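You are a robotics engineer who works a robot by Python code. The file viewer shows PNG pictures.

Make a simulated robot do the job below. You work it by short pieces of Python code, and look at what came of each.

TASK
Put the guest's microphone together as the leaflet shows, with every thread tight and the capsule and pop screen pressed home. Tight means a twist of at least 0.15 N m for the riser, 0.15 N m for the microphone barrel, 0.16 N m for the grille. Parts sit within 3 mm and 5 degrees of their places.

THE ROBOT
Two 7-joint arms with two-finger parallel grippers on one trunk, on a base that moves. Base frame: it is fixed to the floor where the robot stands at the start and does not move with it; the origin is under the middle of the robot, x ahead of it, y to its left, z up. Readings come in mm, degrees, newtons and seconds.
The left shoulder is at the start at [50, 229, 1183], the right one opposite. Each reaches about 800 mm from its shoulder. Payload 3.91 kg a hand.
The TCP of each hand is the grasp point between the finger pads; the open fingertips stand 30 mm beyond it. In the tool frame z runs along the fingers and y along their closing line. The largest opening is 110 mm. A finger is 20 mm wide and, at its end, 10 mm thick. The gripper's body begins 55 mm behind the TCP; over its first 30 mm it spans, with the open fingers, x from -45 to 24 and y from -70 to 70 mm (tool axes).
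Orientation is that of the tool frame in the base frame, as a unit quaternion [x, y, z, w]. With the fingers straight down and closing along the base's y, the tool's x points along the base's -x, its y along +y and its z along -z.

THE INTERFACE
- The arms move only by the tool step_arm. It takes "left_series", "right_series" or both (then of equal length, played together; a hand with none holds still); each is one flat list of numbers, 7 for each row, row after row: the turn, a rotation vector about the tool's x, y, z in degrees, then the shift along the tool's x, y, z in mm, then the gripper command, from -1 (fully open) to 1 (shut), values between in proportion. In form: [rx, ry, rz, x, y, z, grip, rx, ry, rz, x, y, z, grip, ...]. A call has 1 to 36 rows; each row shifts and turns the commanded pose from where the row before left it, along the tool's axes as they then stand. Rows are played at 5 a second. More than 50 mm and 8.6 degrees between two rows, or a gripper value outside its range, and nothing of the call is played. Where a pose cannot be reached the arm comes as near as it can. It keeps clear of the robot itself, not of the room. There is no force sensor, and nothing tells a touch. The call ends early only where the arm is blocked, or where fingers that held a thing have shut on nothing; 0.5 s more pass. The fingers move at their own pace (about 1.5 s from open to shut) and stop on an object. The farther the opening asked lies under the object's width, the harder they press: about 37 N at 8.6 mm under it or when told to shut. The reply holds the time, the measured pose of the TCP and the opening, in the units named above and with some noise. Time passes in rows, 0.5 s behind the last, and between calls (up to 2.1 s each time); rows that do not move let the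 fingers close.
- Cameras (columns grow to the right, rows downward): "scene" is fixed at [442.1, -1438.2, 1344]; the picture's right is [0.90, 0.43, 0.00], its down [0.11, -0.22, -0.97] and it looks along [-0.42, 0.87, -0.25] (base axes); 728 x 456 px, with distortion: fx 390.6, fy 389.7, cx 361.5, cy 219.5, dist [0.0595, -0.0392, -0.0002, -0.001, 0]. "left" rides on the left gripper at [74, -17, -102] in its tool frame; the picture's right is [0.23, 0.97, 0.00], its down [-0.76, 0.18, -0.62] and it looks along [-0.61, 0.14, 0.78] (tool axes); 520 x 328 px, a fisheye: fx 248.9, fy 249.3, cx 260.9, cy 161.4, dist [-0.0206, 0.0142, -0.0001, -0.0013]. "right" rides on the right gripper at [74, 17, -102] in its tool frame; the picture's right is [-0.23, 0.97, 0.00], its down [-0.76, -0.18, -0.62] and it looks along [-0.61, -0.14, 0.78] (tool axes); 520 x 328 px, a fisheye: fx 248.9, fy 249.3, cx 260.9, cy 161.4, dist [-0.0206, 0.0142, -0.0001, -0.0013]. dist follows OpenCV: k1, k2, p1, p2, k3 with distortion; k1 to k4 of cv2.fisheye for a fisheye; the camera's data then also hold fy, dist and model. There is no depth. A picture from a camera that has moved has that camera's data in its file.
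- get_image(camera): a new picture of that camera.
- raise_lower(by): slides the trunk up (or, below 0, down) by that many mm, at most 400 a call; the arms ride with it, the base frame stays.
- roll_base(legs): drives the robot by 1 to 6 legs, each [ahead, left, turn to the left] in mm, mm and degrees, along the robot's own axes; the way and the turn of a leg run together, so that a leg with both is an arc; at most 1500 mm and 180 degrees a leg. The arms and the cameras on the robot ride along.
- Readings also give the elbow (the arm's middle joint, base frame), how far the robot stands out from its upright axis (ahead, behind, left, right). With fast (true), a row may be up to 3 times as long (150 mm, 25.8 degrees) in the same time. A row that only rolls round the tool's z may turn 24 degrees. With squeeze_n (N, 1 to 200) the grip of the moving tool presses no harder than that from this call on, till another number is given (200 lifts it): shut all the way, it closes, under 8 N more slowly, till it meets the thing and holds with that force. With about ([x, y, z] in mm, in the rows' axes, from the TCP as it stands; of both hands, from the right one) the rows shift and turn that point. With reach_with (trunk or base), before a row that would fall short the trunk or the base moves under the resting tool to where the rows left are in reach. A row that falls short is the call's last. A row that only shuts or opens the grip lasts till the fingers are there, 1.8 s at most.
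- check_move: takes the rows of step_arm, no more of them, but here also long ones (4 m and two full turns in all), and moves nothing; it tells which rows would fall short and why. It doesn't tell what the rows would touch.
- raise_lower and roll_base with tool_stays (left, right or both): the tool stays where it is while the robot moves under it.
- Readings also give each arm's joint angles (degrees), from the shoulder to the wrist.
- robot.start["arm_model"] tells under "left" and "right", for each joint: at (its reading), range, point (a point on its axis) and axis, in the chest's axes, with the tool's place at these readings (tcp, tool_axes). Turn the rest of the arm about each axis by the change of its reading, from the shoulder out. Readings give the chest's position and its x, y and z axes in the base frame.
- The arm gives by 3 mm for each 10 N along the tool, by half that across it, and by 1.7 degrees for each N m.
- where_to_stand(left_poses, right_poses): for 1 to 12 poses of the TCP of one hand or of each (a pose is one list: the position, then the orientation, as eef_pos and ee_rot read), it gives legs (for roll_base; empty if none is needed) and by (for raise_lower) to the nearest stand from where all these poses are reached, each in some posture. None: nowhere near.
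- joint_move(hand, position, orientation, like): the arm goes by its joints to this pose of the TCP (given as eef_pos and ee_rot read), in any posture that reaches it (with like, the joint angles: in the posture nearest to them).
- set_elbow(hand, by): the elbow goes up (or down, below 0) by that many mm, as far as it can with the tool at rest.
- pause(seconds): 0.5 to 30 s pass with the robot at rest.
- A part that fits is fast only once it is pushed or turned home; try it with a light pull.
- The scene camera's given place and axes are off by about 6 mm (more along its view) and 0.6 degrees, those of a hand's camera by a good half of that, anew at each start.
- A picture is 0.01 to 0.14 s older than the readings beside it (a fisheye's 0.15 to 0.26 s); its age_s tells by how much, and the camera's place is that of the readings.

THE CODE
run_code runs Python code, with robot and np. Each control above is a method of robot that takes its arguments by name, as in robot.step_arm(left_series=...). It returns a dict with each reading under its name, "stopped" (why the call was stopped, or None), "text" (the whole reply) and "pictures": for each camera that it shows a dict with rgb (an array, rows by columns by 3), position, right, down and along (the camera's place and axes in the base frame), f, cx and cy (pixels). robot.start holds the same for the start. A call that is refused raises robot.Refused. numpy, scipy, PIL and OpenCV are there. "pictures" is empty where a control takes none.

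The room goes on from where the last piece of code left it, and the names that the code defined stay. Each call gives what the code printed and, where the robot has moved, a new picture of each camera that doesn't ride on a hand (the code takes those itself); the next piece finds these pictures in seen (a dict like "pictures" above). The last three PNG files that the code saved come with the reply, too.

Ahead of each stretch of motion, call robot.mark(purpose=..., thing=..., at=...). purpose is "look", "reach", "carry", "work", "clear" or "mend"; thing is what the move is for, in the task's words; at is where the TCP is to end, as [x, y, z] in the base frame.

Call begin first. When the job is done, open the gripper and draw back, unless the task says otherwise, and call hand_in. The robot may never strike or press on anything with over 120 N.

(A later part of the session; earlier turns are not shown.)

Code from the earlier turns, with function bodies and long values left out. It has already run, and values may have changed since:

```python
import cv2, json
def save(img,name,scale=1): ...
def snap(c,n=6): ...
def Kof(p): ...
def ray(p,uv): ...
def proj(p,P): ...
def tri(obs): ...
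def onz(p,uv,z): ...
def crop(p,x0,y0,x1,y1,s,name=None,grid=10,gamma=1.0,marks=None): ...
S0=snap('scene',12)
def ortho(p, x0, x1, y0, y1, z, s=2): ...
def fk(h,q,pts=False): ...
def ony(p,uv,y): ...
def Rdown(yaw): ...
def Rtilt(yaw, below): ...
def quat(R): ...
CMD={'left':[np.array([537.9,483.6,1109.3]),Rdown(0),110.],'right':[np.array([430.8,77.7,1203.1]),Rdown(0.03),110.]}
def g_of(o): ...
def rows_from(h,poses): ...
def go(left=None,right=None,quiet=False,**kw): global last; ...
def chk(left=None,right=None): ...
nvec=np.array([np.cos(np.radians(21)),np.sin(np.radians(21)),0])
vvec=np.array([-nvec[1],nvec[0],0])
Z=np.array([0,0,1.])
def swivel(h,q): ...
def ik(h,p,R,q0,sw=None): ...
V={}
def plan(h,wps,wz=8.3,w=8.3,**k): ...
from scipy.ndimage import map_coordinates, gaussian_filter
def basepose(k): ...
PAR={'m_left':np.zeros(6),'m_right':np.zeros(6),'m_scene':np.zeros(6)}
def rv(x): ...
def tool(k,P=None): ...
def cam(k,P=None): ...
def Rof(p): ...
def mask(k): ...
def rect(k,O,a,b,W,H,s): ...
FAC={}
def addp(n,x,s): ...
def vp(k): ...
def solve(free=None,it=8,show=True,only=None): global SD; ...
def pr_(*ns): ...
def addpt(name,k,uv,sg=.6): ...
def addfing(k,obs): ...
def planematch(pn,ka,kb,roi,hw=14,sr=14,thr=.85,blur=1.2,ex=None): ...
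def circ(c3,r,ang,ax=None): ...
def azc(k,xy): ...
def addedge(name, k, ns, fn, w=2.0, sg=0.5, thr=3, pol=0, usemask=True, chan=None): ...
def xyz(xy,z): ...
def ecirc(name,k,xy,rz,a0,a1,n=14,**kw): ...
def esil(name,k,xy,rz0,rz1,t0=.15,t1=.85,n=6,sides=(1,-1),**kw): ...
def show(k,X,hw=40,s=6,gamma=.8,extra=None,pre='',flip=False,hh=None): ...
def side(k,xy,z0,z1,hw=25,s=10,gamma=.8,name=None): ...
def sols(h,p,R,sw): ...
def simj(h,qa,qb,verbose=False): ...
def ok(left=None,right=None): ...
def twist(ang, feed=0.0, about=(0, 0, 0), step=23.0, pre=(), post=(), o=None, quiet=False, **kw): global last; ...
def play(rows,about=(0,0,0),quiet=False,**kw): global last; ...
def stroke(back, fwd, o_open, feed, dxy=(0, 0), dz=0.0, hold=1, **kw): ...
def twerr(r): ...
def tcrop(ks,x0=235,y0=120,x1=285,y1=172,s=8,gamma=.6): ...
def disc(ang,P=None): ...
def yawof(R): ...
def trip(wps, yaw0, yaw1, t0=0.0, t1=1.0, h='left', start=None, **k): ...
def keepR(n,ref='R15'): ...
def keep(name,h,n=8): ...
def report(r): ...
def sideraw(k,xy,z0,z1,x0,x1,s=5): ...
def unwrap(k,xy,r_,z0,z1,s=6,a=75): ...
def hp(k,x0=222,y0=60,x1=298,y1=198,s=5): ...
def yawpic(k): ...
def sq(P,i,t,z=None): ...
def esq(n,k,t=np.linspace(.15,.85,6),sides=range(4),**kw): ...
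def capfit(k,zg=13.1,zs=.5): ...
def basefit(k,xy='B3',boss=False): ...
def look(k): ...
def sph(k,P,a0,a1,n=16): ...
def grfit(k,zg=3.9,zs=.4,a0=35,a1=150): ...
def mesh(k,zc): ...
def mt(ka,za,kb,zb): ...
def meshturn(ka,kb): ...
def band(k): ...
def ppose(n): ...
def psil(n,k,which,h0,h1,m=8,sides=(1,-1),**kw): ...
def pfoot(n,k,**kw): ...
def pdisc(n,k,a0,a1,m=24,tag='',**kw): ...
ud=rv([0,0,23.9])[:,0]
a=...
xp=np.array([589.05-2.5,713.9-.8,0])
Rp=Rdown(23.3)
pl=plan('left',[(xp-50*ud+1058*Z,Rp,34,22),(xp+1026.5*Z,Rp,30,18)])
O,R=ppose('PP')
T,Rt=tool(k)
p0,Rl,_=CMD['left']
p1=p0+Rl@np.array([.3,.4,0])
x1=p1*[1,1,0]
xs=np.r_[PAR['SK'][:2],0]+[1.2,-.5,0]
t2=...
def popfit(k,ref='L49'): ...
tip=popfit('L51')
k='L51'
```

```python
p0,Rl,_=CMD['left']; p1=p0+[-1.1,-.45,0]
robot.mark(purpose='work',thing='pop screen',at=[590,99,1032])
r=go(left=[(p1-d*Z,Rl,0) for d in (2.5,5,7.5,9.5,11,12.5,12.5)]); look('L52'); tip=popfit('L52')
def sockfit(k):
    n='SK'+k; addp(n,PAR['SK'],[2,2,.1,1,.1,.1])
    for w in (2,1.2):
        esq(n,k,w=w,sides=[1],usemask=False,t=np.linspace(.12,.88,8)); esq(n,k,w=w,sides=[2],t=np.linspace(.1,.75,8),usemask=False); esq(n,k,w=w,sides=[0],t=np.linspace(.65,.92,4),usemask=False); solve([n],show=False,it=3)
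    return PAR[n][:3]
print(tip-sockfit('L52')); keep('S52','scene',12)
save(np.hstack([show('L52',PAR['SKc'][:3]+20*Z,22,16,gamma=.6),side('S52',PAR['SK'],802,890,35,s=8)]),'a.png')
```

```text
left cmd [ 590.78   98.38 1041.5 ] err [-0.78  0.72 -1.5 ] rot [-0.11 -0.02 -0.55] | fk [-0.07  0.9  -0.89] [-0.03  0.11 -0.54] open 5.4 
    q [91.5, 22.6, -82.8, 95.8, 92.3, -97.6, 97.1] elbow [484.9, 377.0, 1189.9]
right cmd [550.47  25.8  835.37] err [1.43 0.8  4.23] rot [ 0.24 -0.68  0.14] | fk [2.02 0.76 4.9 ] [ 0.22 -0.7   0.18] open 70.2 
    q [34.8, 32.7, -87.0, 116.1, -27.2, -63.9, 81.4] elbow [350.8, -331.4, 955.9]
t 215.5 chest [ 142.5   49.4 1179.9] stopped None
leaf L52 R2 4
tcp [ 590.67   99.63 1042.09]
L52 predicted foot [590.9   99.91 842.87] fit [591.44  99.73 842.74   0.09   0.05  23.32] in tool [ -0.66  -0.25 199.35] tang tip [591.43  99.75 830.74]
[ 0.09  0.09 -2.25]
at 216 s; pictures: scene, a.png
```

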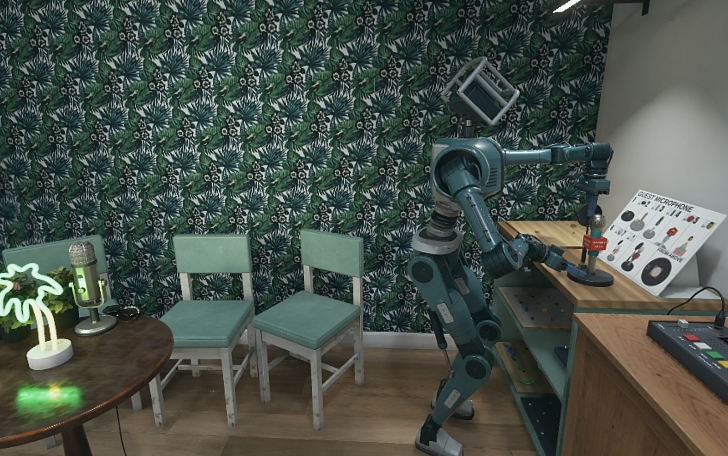

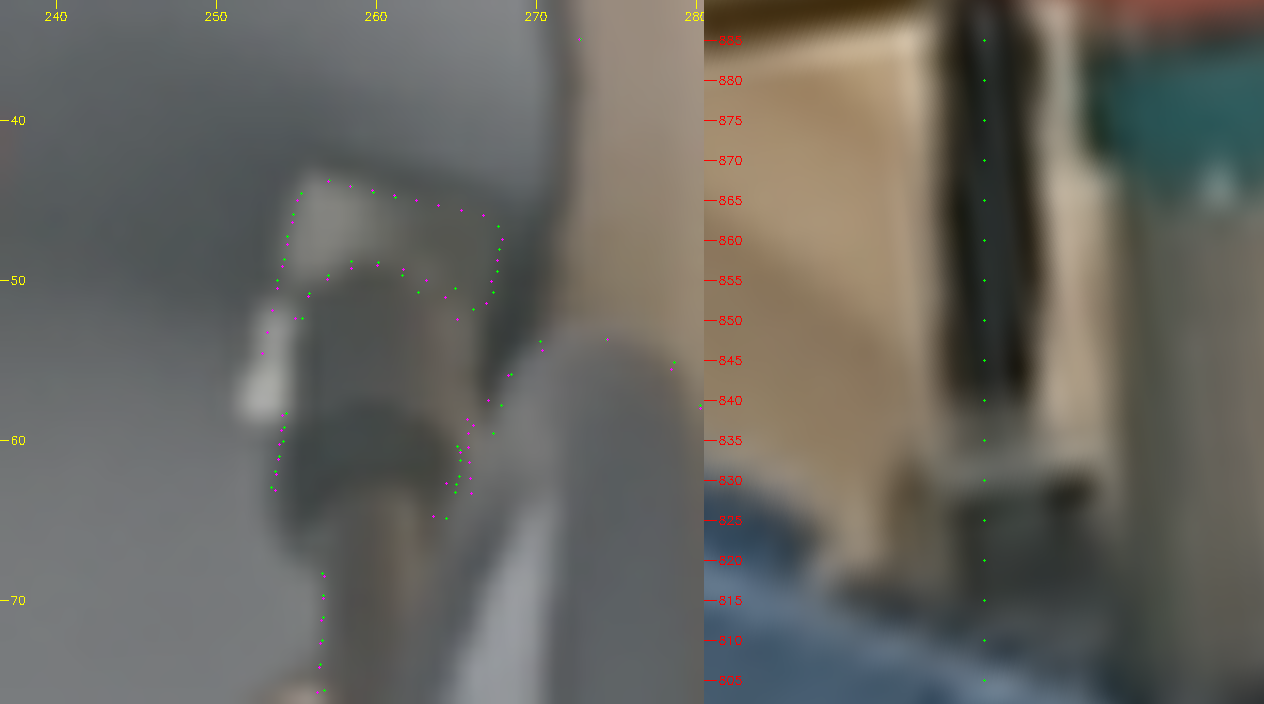

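```python
p0,Rl,_=CMD['left']; x1=p0*[1,1,0]
r=go(left=[(x1+z*Z,Rl,0) for z in (1038.5,1035.5,1032.5,1029.5,1027,1025,1025)]); look('L53'); tip=popfit('L53'); print(tip-sockfit('L53')); keep('S53','scene',12); keepR('R53')
save(np.hstack([show('L53',PAR['SKc'][:3]+20*Z,22,16,gamma=.6),side('S53',PAR['SK'],802,890,35,s=8)]),'a.png')
```

```text
left cmd [ 590.78   98.38 1025.  ] err [-0.88  0.22  8.4 ] rot [-0.11 -0.02 -0.55] | fk [0.86 0.29 6.05] [ 0.02  0.15 -0.42] open 5.4 
    q [90.6, 22.5, -83.2, 95.7, 91.4, -97.0, 97.1] elbow [487.1, 375.5, 1182.6]
right cmd [550.47  25.8  835.37] err [1.93 1.6  5.33] rot [ 0.24 -0.68  0.14] | fk [1.69 0.7  2.7 ] [ 0.27 -0.56  0.16] open 70.2 
    q [34.7, 32.7, -87.0, 116.0, -27.2, -63.8, 81.5] elbow [348.4, -330.9, 954.1]
t 217.0 chest [ 142.1   50.  1178.8] stopped None
leaf L53 R2 1
tcp [ 590.35   98.99 1033.34]
L53 predicted foot [590.24  99.31 834.12] fit [590.1   99.15 833.99   0.11   0.41  23.09] in tool [ -0.04   0.04 199.35] tang tip [590.01  99.17 821.99]
[ -0.8    0.48 -11.  ]
at 217 s; pictures: scene, a.png
```

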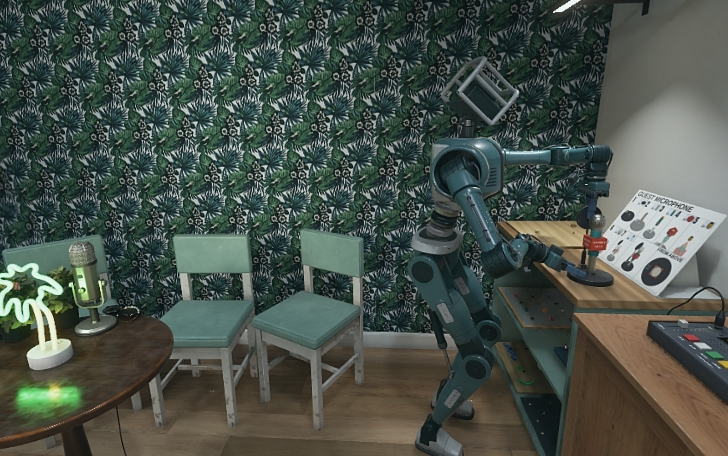

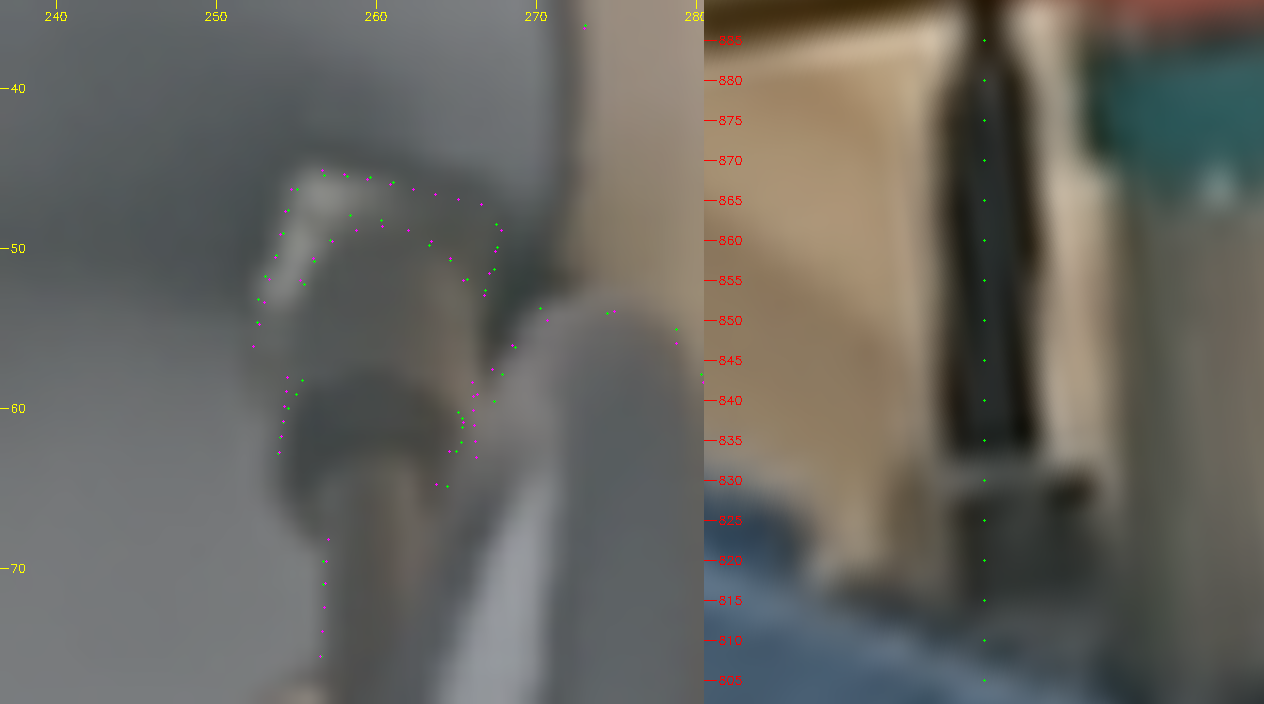

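```python
r=go(left=[(x1+z*Z,Rl,0) for z in (1030,1033.5,1035.7,1035.7,1035.7)]); look('L54'); tip=popfit('L54'); print(tip-sockfit('L54')); keep('S54','scene',12)
save(np.hstack([side(k,PAR['SK'],802,890,25,s=8) for k in ('S52','S53','S54')]),'a.png')
def shift(ka,kb,box):
    x0,y0,x1_,y1=box; A,B=[V[k]['rgb'][y0:y1,x0:x1_].astype(np.float32).mean(2) for k in (ka,kb)]; A,B=[gaussian_filter(g,.7)-gaussian_filter(g,3) for g in (A,B)]
    return np.round(cv2.phaseCorrelate(A,B,cv2.createHanningWindow(A.shape[::-1],cv2.CV_32F))[0],2)
print('grille shift in hand picture',shift('L52','L53',(125,65,210,150)),shift('L53','L54',(120,70,205,155)))
save(tcrop(['L52','L53','L54'],115,20,295,180,3),'b.png')
```

```text
left cmd [ 590.78   98.38 1035.7 ] err [-0.88  0.42 -2.2 ] rot [-0.11 -0.02 -0.55] | fk [-0.44  0.68 -2.98] [-0.04 -0.05 -0.52] open 5.4 
    q [90.7, 22.7, -83.0, 96.2, 91.4, -97.1, 97.3] elbow [486.8, 377.4, 1185.0]
right cmd [550.47  25.8  835.37] err [0.83 1.8  4.73] rot [ 0.24 -0.68  0.14] | fk [1.76 0.82 4.17] [ 0.26 -0.71  0.15] open 70.2 
    q [34.8, 32.7, -87.0, 116.2, -27.2, -64.0, 81.4] elbow [348.5, -331.6, 956.8]
t 218.1 chest [ 144.9   48.4 1178.7] stopped None
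leaf L54 R2 1
tcp [ 590.08   99.17 1033.69]
L54 predicted foot [590.23  99.32 834.47] fit [590.48  99.31 834.37   0.12   0.18  23.12] in tool [ -0.46   0.02 199.32] tang tip [590.44  99.33 822.37]
[ -0.52   0.86 -10.62]
grille shift in hand picture [-5.6   7.81] [-0.13 -0.14]
at 218 s; pictures: scene, a.png, b.png
```

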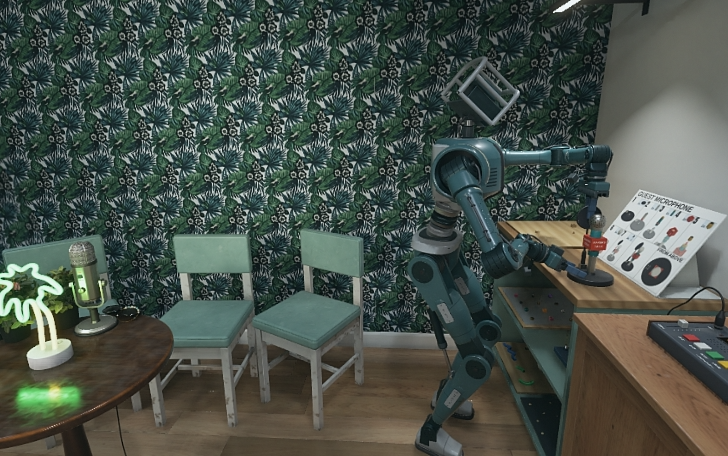

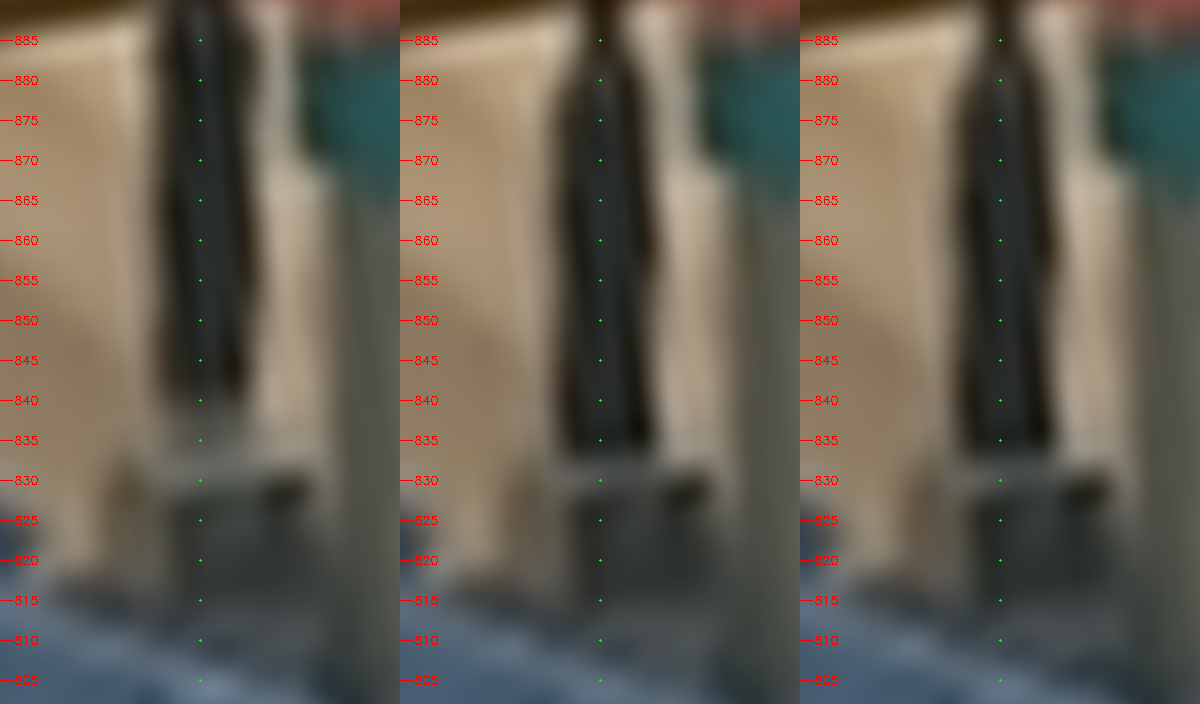

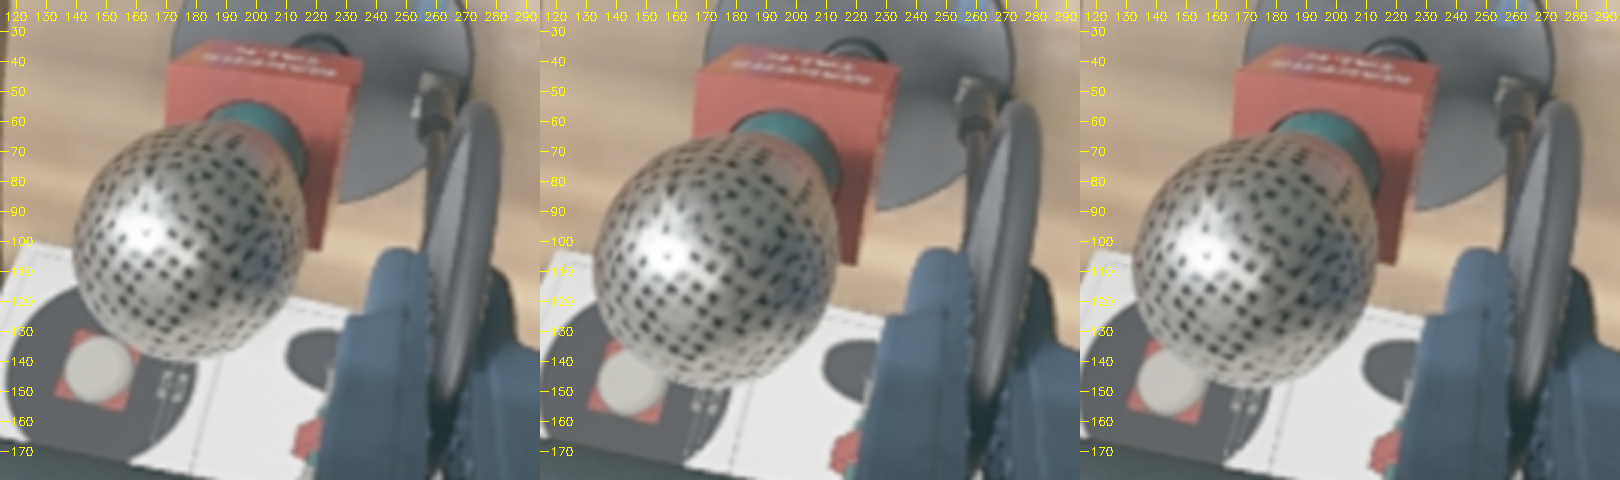

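```python
p0,Rl,_=CMD['left']; pr0,Rr,_=CMD['right']; ud=rv([0,0,23.8])[:,0]
pe=x1+1125*Z-70*ud+60*vvec
pl=plan('left',[(x1+1098*Z-6*ud,Rl,26,22),(pe,Rl,110,30)],start=[p0,Rl,24])
pr=plan('right',[(pr0+16*Z,Rr,70,8),(pr0+70*Z-60*nvec,Rr,110,22)],n=len(pl))
if ok([(p0,Rl,24)]+pl,[(pr0,Rr,70)]+pr):
    robot.mark(purpose='clear',thing='microphone',at=[round(float(x)) for x in pe])
    go(left=[(p0,Rl,24)],quiet=True)
    r=go(left=pl+pl[-1:],right=pr); keep('L55','left'); keep('R55','right'); keep('S55','scene',12)
    save(V['L55']['rgb'],'left.png',2.5); save(V['R55']['rgb'][::-1,::-1],'right.png',2.5); crop(V['S55'],540,170,690,300,7,'a.png',grid=0);
```

```text
left cmd [ 505.23  126.15 1125.  ] err [-0.63  0.15 -1.8 ] rot [ 0.06  0.25 -0.07] | fk [-0.48 -0.3  -0.63] [ 0.19  0.19 -0.05] open 110.1 
    q [102.5, 29.9, -78.4, 112.7, 107.4, -102.1, 109.9] elbow [464.2, 415.9, 1247.9]
right cmd [494.46   4.3  905.37] err [ 0.34 -0.2   0.23] rot [-0.05  0.    0.16] | fk [-0.16  0.29 -0.48] [-0.01 -0.06  0.3 ] open 107.7 
    q [33.1, 38.5, -87.1, 135.1, -25.9, -75.8, 75.1] elbow [333.5, -359.8, 968.8]
t 221.0 chest [ 145.1   49.3 1182.4] stopped None
at 221 s; pictures: scene, left.png, right.png, a.png
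```

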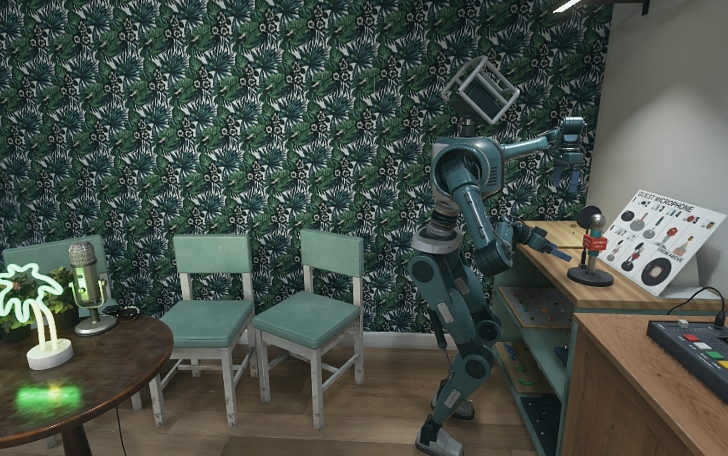

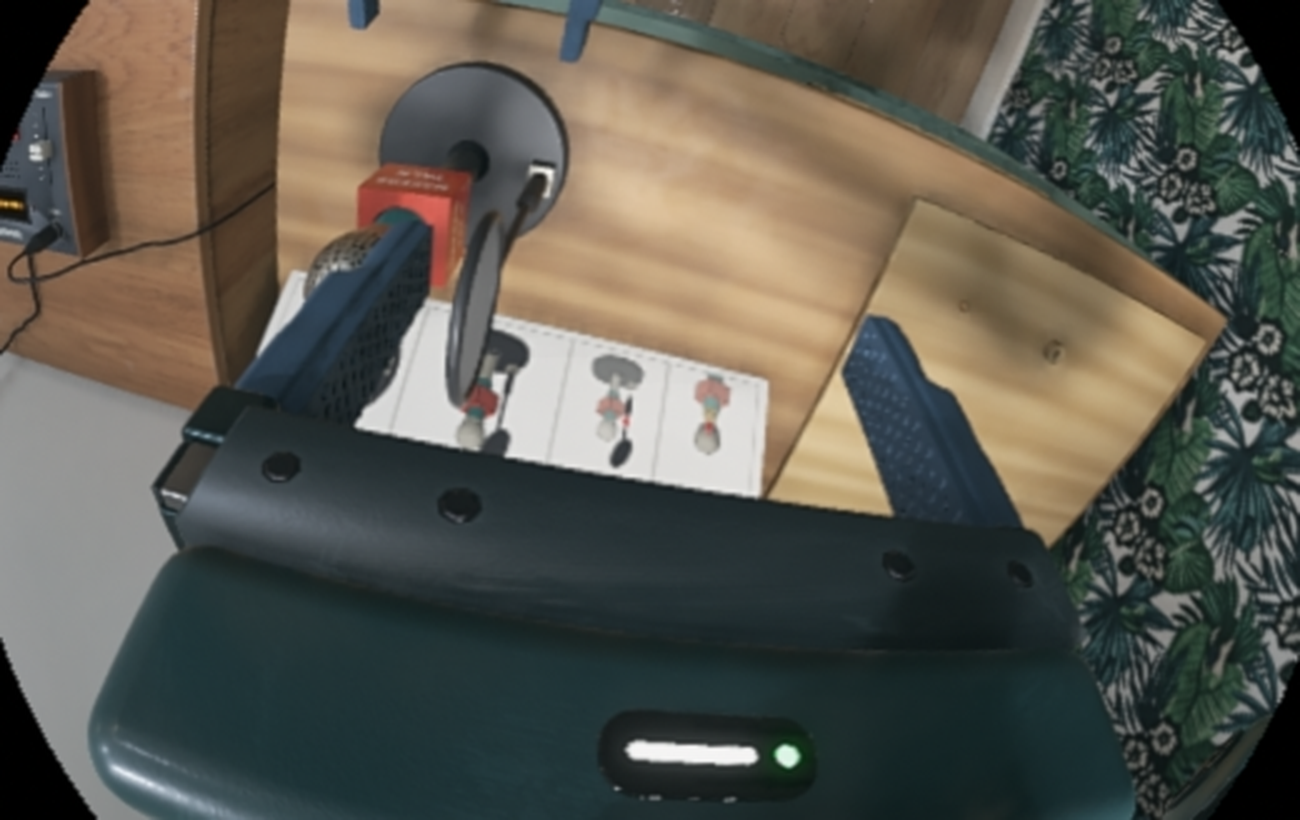

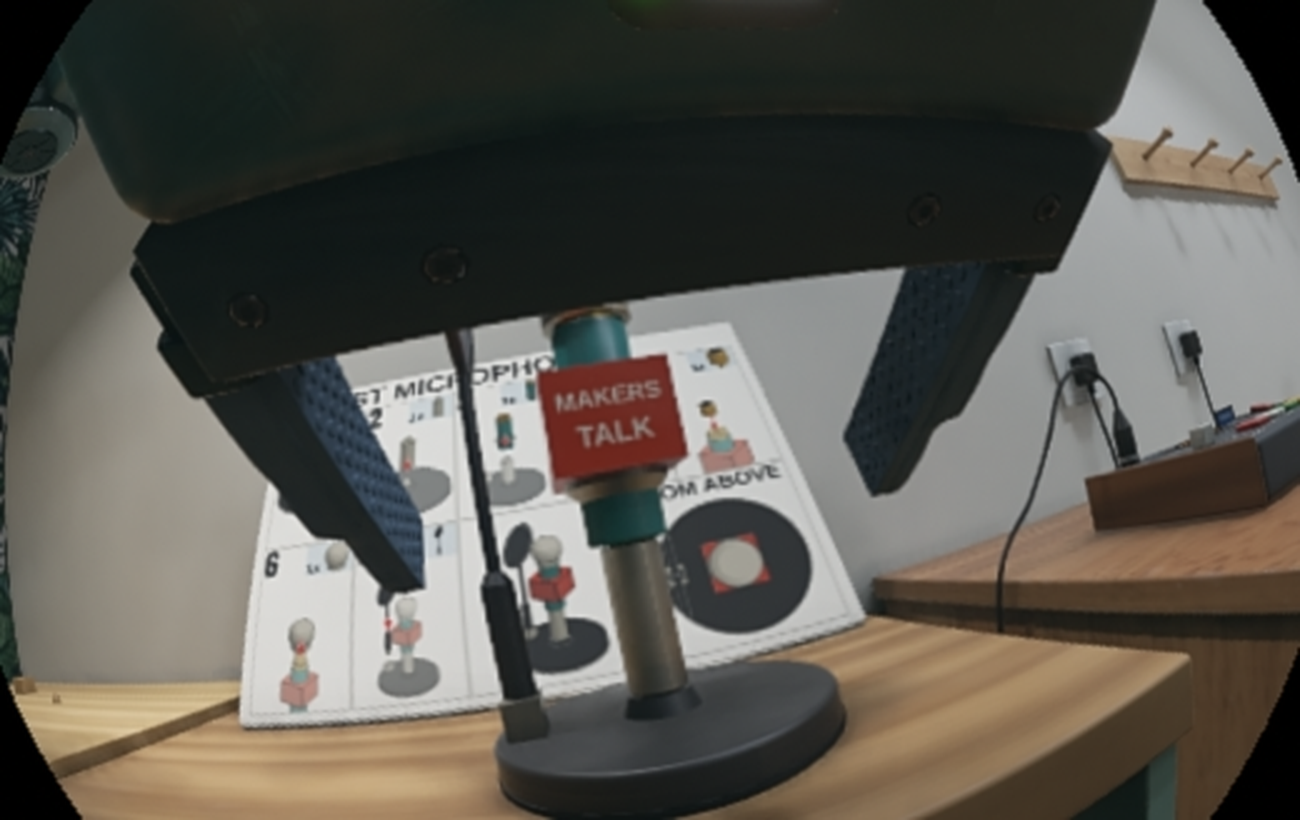

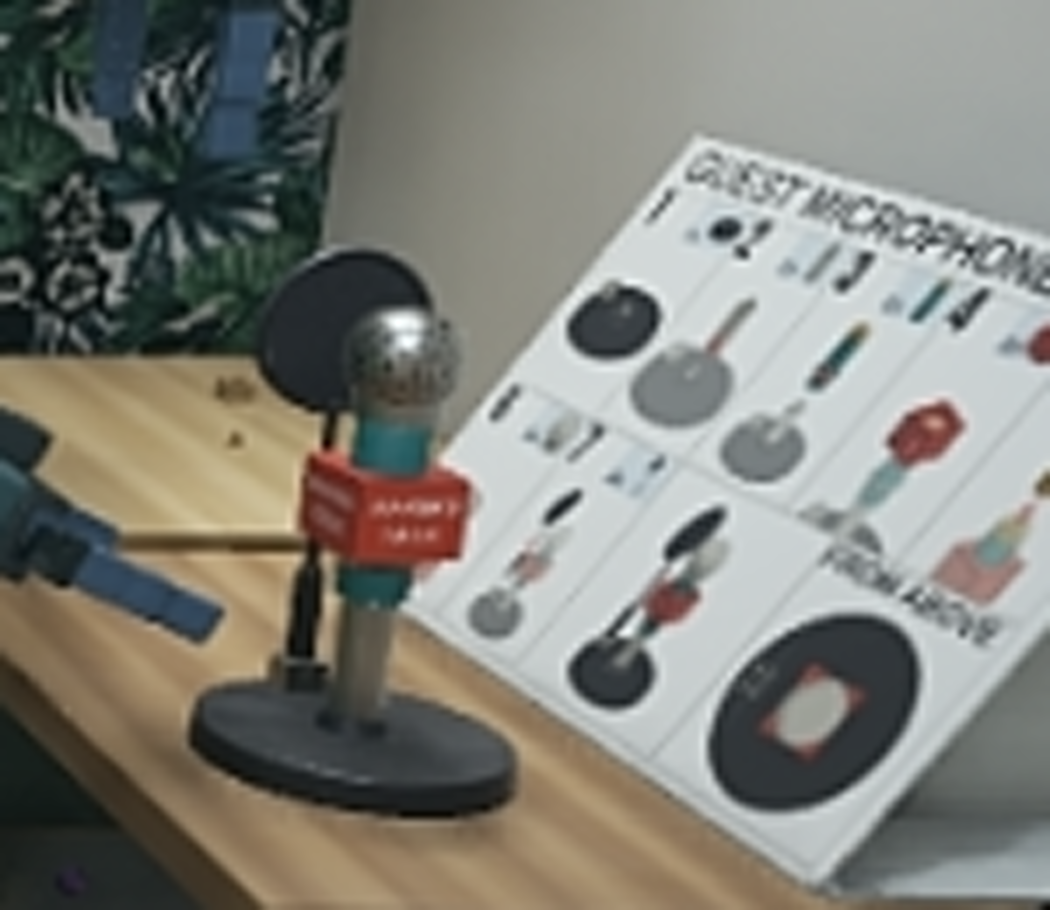

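```python
keep('R56','right',20); vp('R56'); planematch('leaf','R56','R2',(10,15,150,318)); solve(['v_R56'],show=False,it=3)
save(np.hstack([side('R56',PAR['B3'],805,985,35,s=6,gamma=.7),side('R56',PAR['SK'],805,985,20,s=6,gamma=.6),np.vstack([side('R56',PAR['B3'],945,990,28,s=12,gamma=.7),side('R56',PAR['SK'],810,855,28,s=12,gamma=.55)])[:1080]]),'a.png')
k='L55'; vp(k); addp('FE',PAR['FA'],[2,2,1,5,.1,.1]); addp('FE2',PAR['FA'],[2,2,1,5,.1,.1])
for w in (2.5,1.2):
    esq('FE','L54',w=w,sides=[1],usemask=False,t=np.linspace(.1,.9,12)); esq('FE','L54',w=w,sides=[0],usemask=False,t=np.linspace(.3,.9,10)); esq('FE','L54',w=w,sides=[2],usemask=False,t=np.linspace(.05,.25,4))
    esq('FE2',k,w=w,sides=[0,1],usemask=False,t=np.linspace(.1,.9,12)); solve(['FE','FE2'],show=False,it=3)
pr_('FE','FE2')
addp('PE',[590.6,99.3,833.5,0,0,23.5],[2,2,2,2,2,5])
for w in (2.5,1.2):
    for kk in ('L55','R56','S55'): psil('PE',kk,0,8,38,w=min(w,1.5),usemask=False)
    psil('PE','R56',1,60,120,w=1.2,usemask=False); pdisc('PE','L55',-40,220,w=w,usemask=False); pdisc('PE','S55',30,240,w=1.2,sg=1); solve(['PE'],show=False,it=3)
pr_('PE')
d=np.abs(V['S55']['rgb'].astype(float)-S0['rgb']).mean(2); save(np.clip(d*5,0,255).astype(np.uint8),'b.png',1.5)
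```

```text
leaf R56 R2 8
FE [612.01  49.66 952.    24.57  25.02  25.04] +- [0.28 0.15 0.78 0.44 0.1  0.09]
FE2 [611.21  49.97 951.43  26.74  25.02  25.  ] +- [0.51 0.26 0.97 0.69 0.1  0.1 ]
PE [590.67  98.74 832.21  -0.06   0.09  22.85] +- [0.38 0.21 0.68 0.09 0.22 0.28]
at 221 s; pictures: a.png, b.png
```

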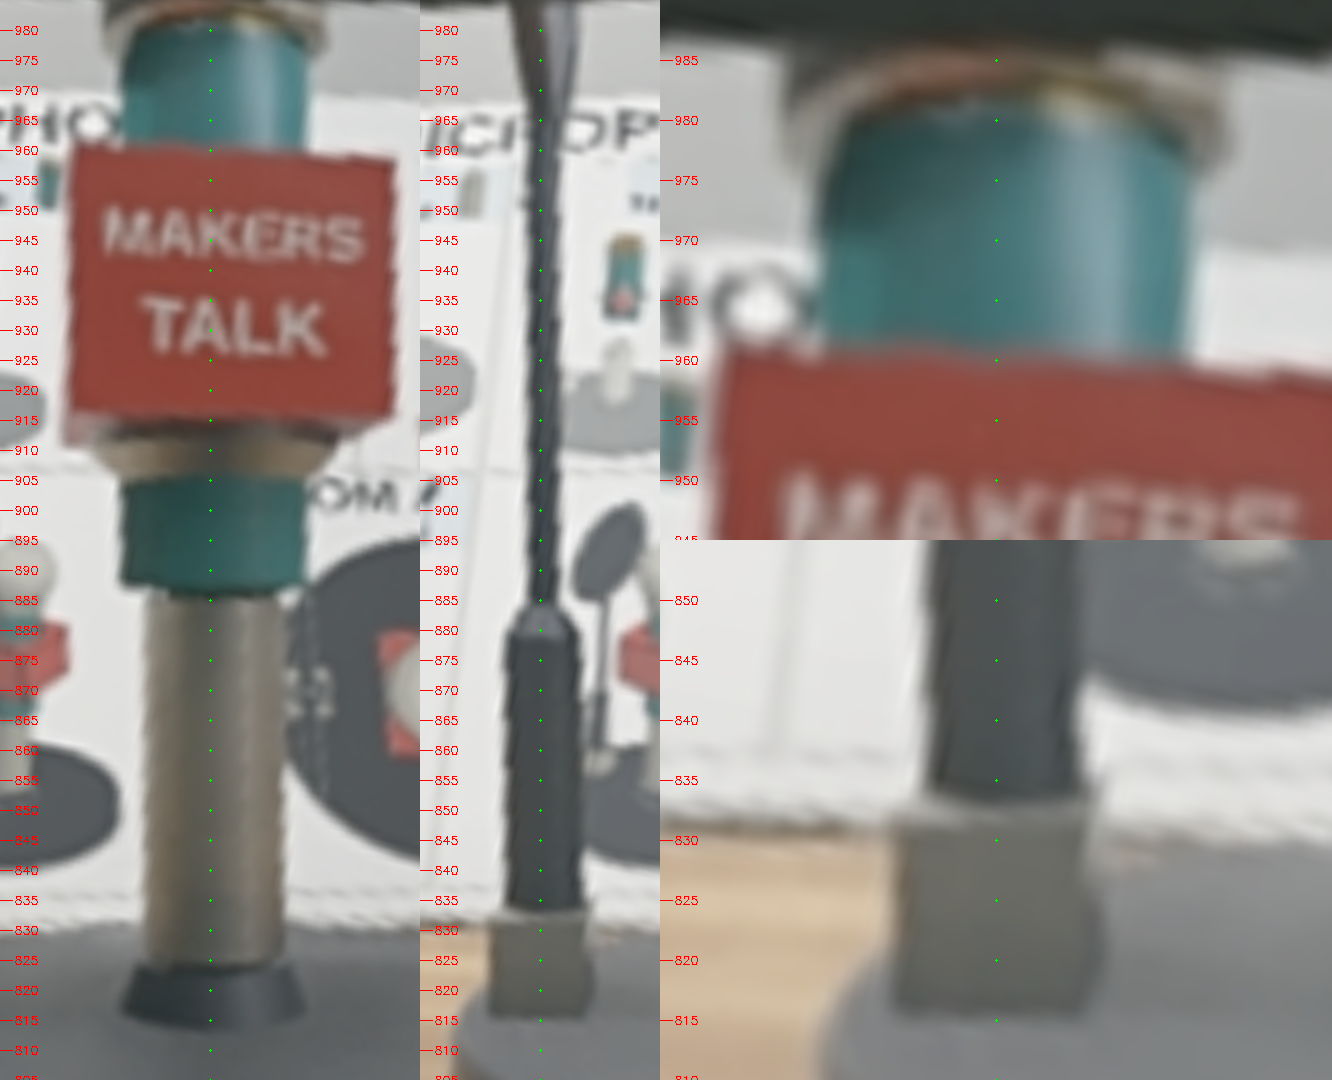

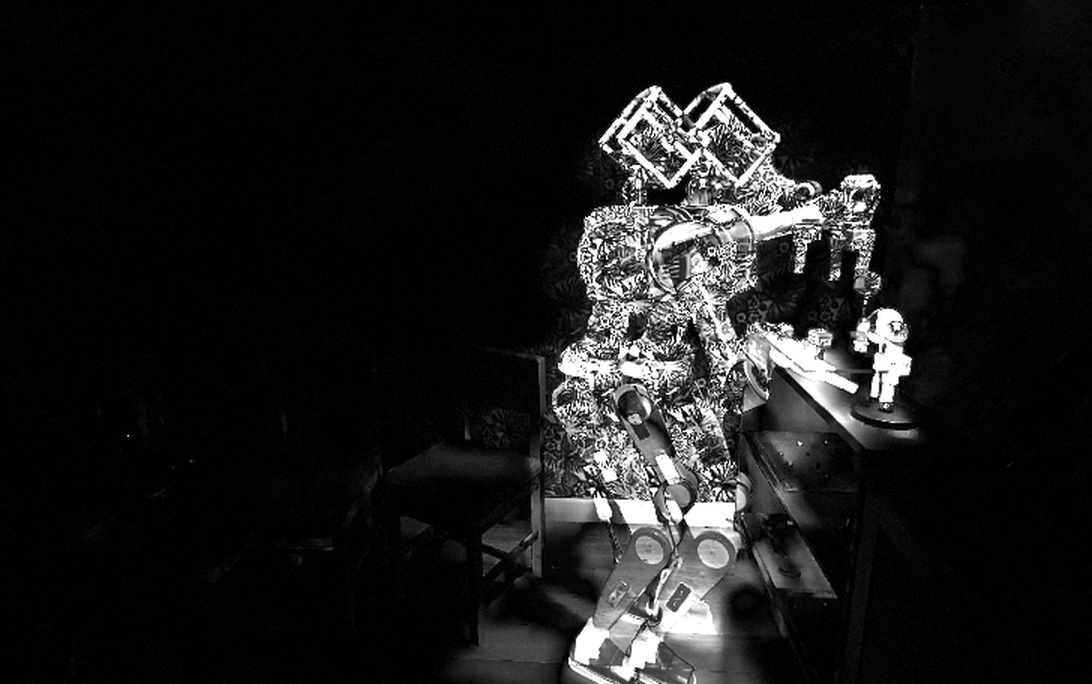

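```python
for n in [x for x in FAC if x.startswith('FE2') and x.endswith('L55')]: FAC.pop(n)
addp('FZ',PAR['FA'],[2,2,.5,5,.1,.1])
for w in (2.5,1.2):
    esq('FZ','L55',w=w,sides=[0,1],usemask=False,t=np.linspace(.1,.9,12)); esq('FZ','L55',w=w,sides=[0],usemask=False,t=np.linspace(.55,.92,8)); esq('FZ','L55',w=w,sides=[2],usemask=False,t=np.linspace(.08,.4,6)); solve(['FZ'],show=False,it=3)
pr_('FZ')
save(np.hstack([show('L55',PAR['FZ'][:3],35,9,pre='FZ',gamma=.7),show('R56',PAR['FZ'][:3]-20*Z,45,7,pre=None,gamma=.7,flip=True,extra=[sq(PAR['FA'],i,np.linspace(0,1,10),z) for i in range(4) for z in (951.5,911.3)])]),'a.png')
```

```text
FZ [611.7   48.98 951.41  24.6   25.02  24.95] +- [0.33 0.26 0.49 0.79 0.1  0.09]
at 221 s; pictures: a.png
```

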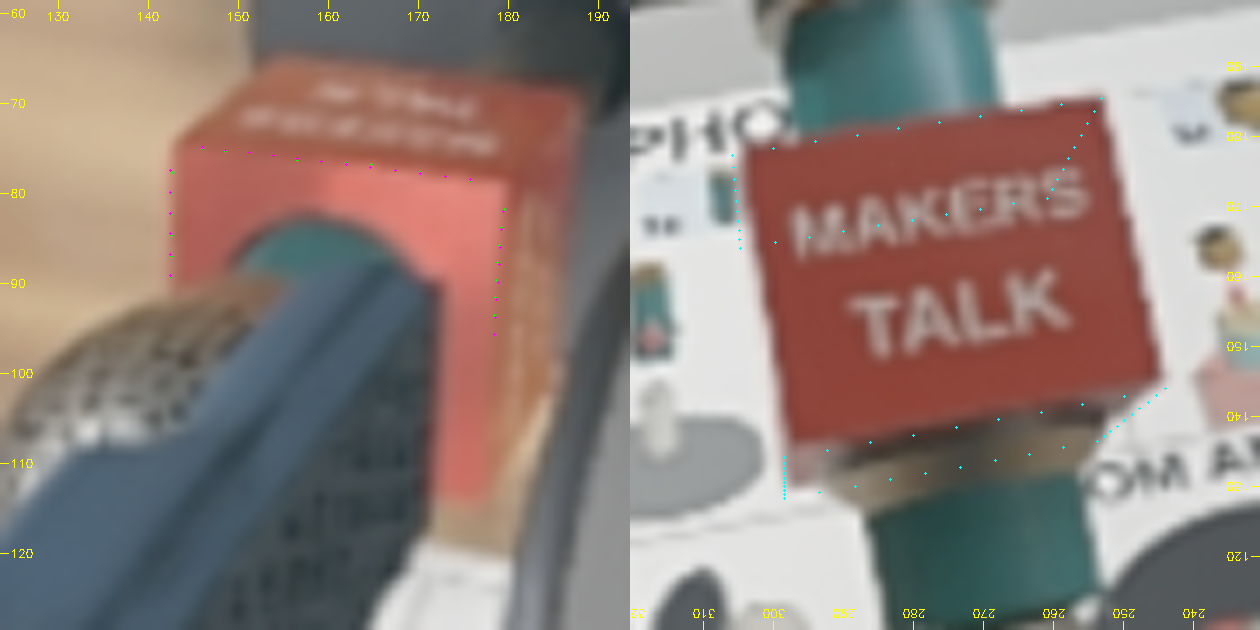

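Request:
hand_in()

```text
Handed in.
```

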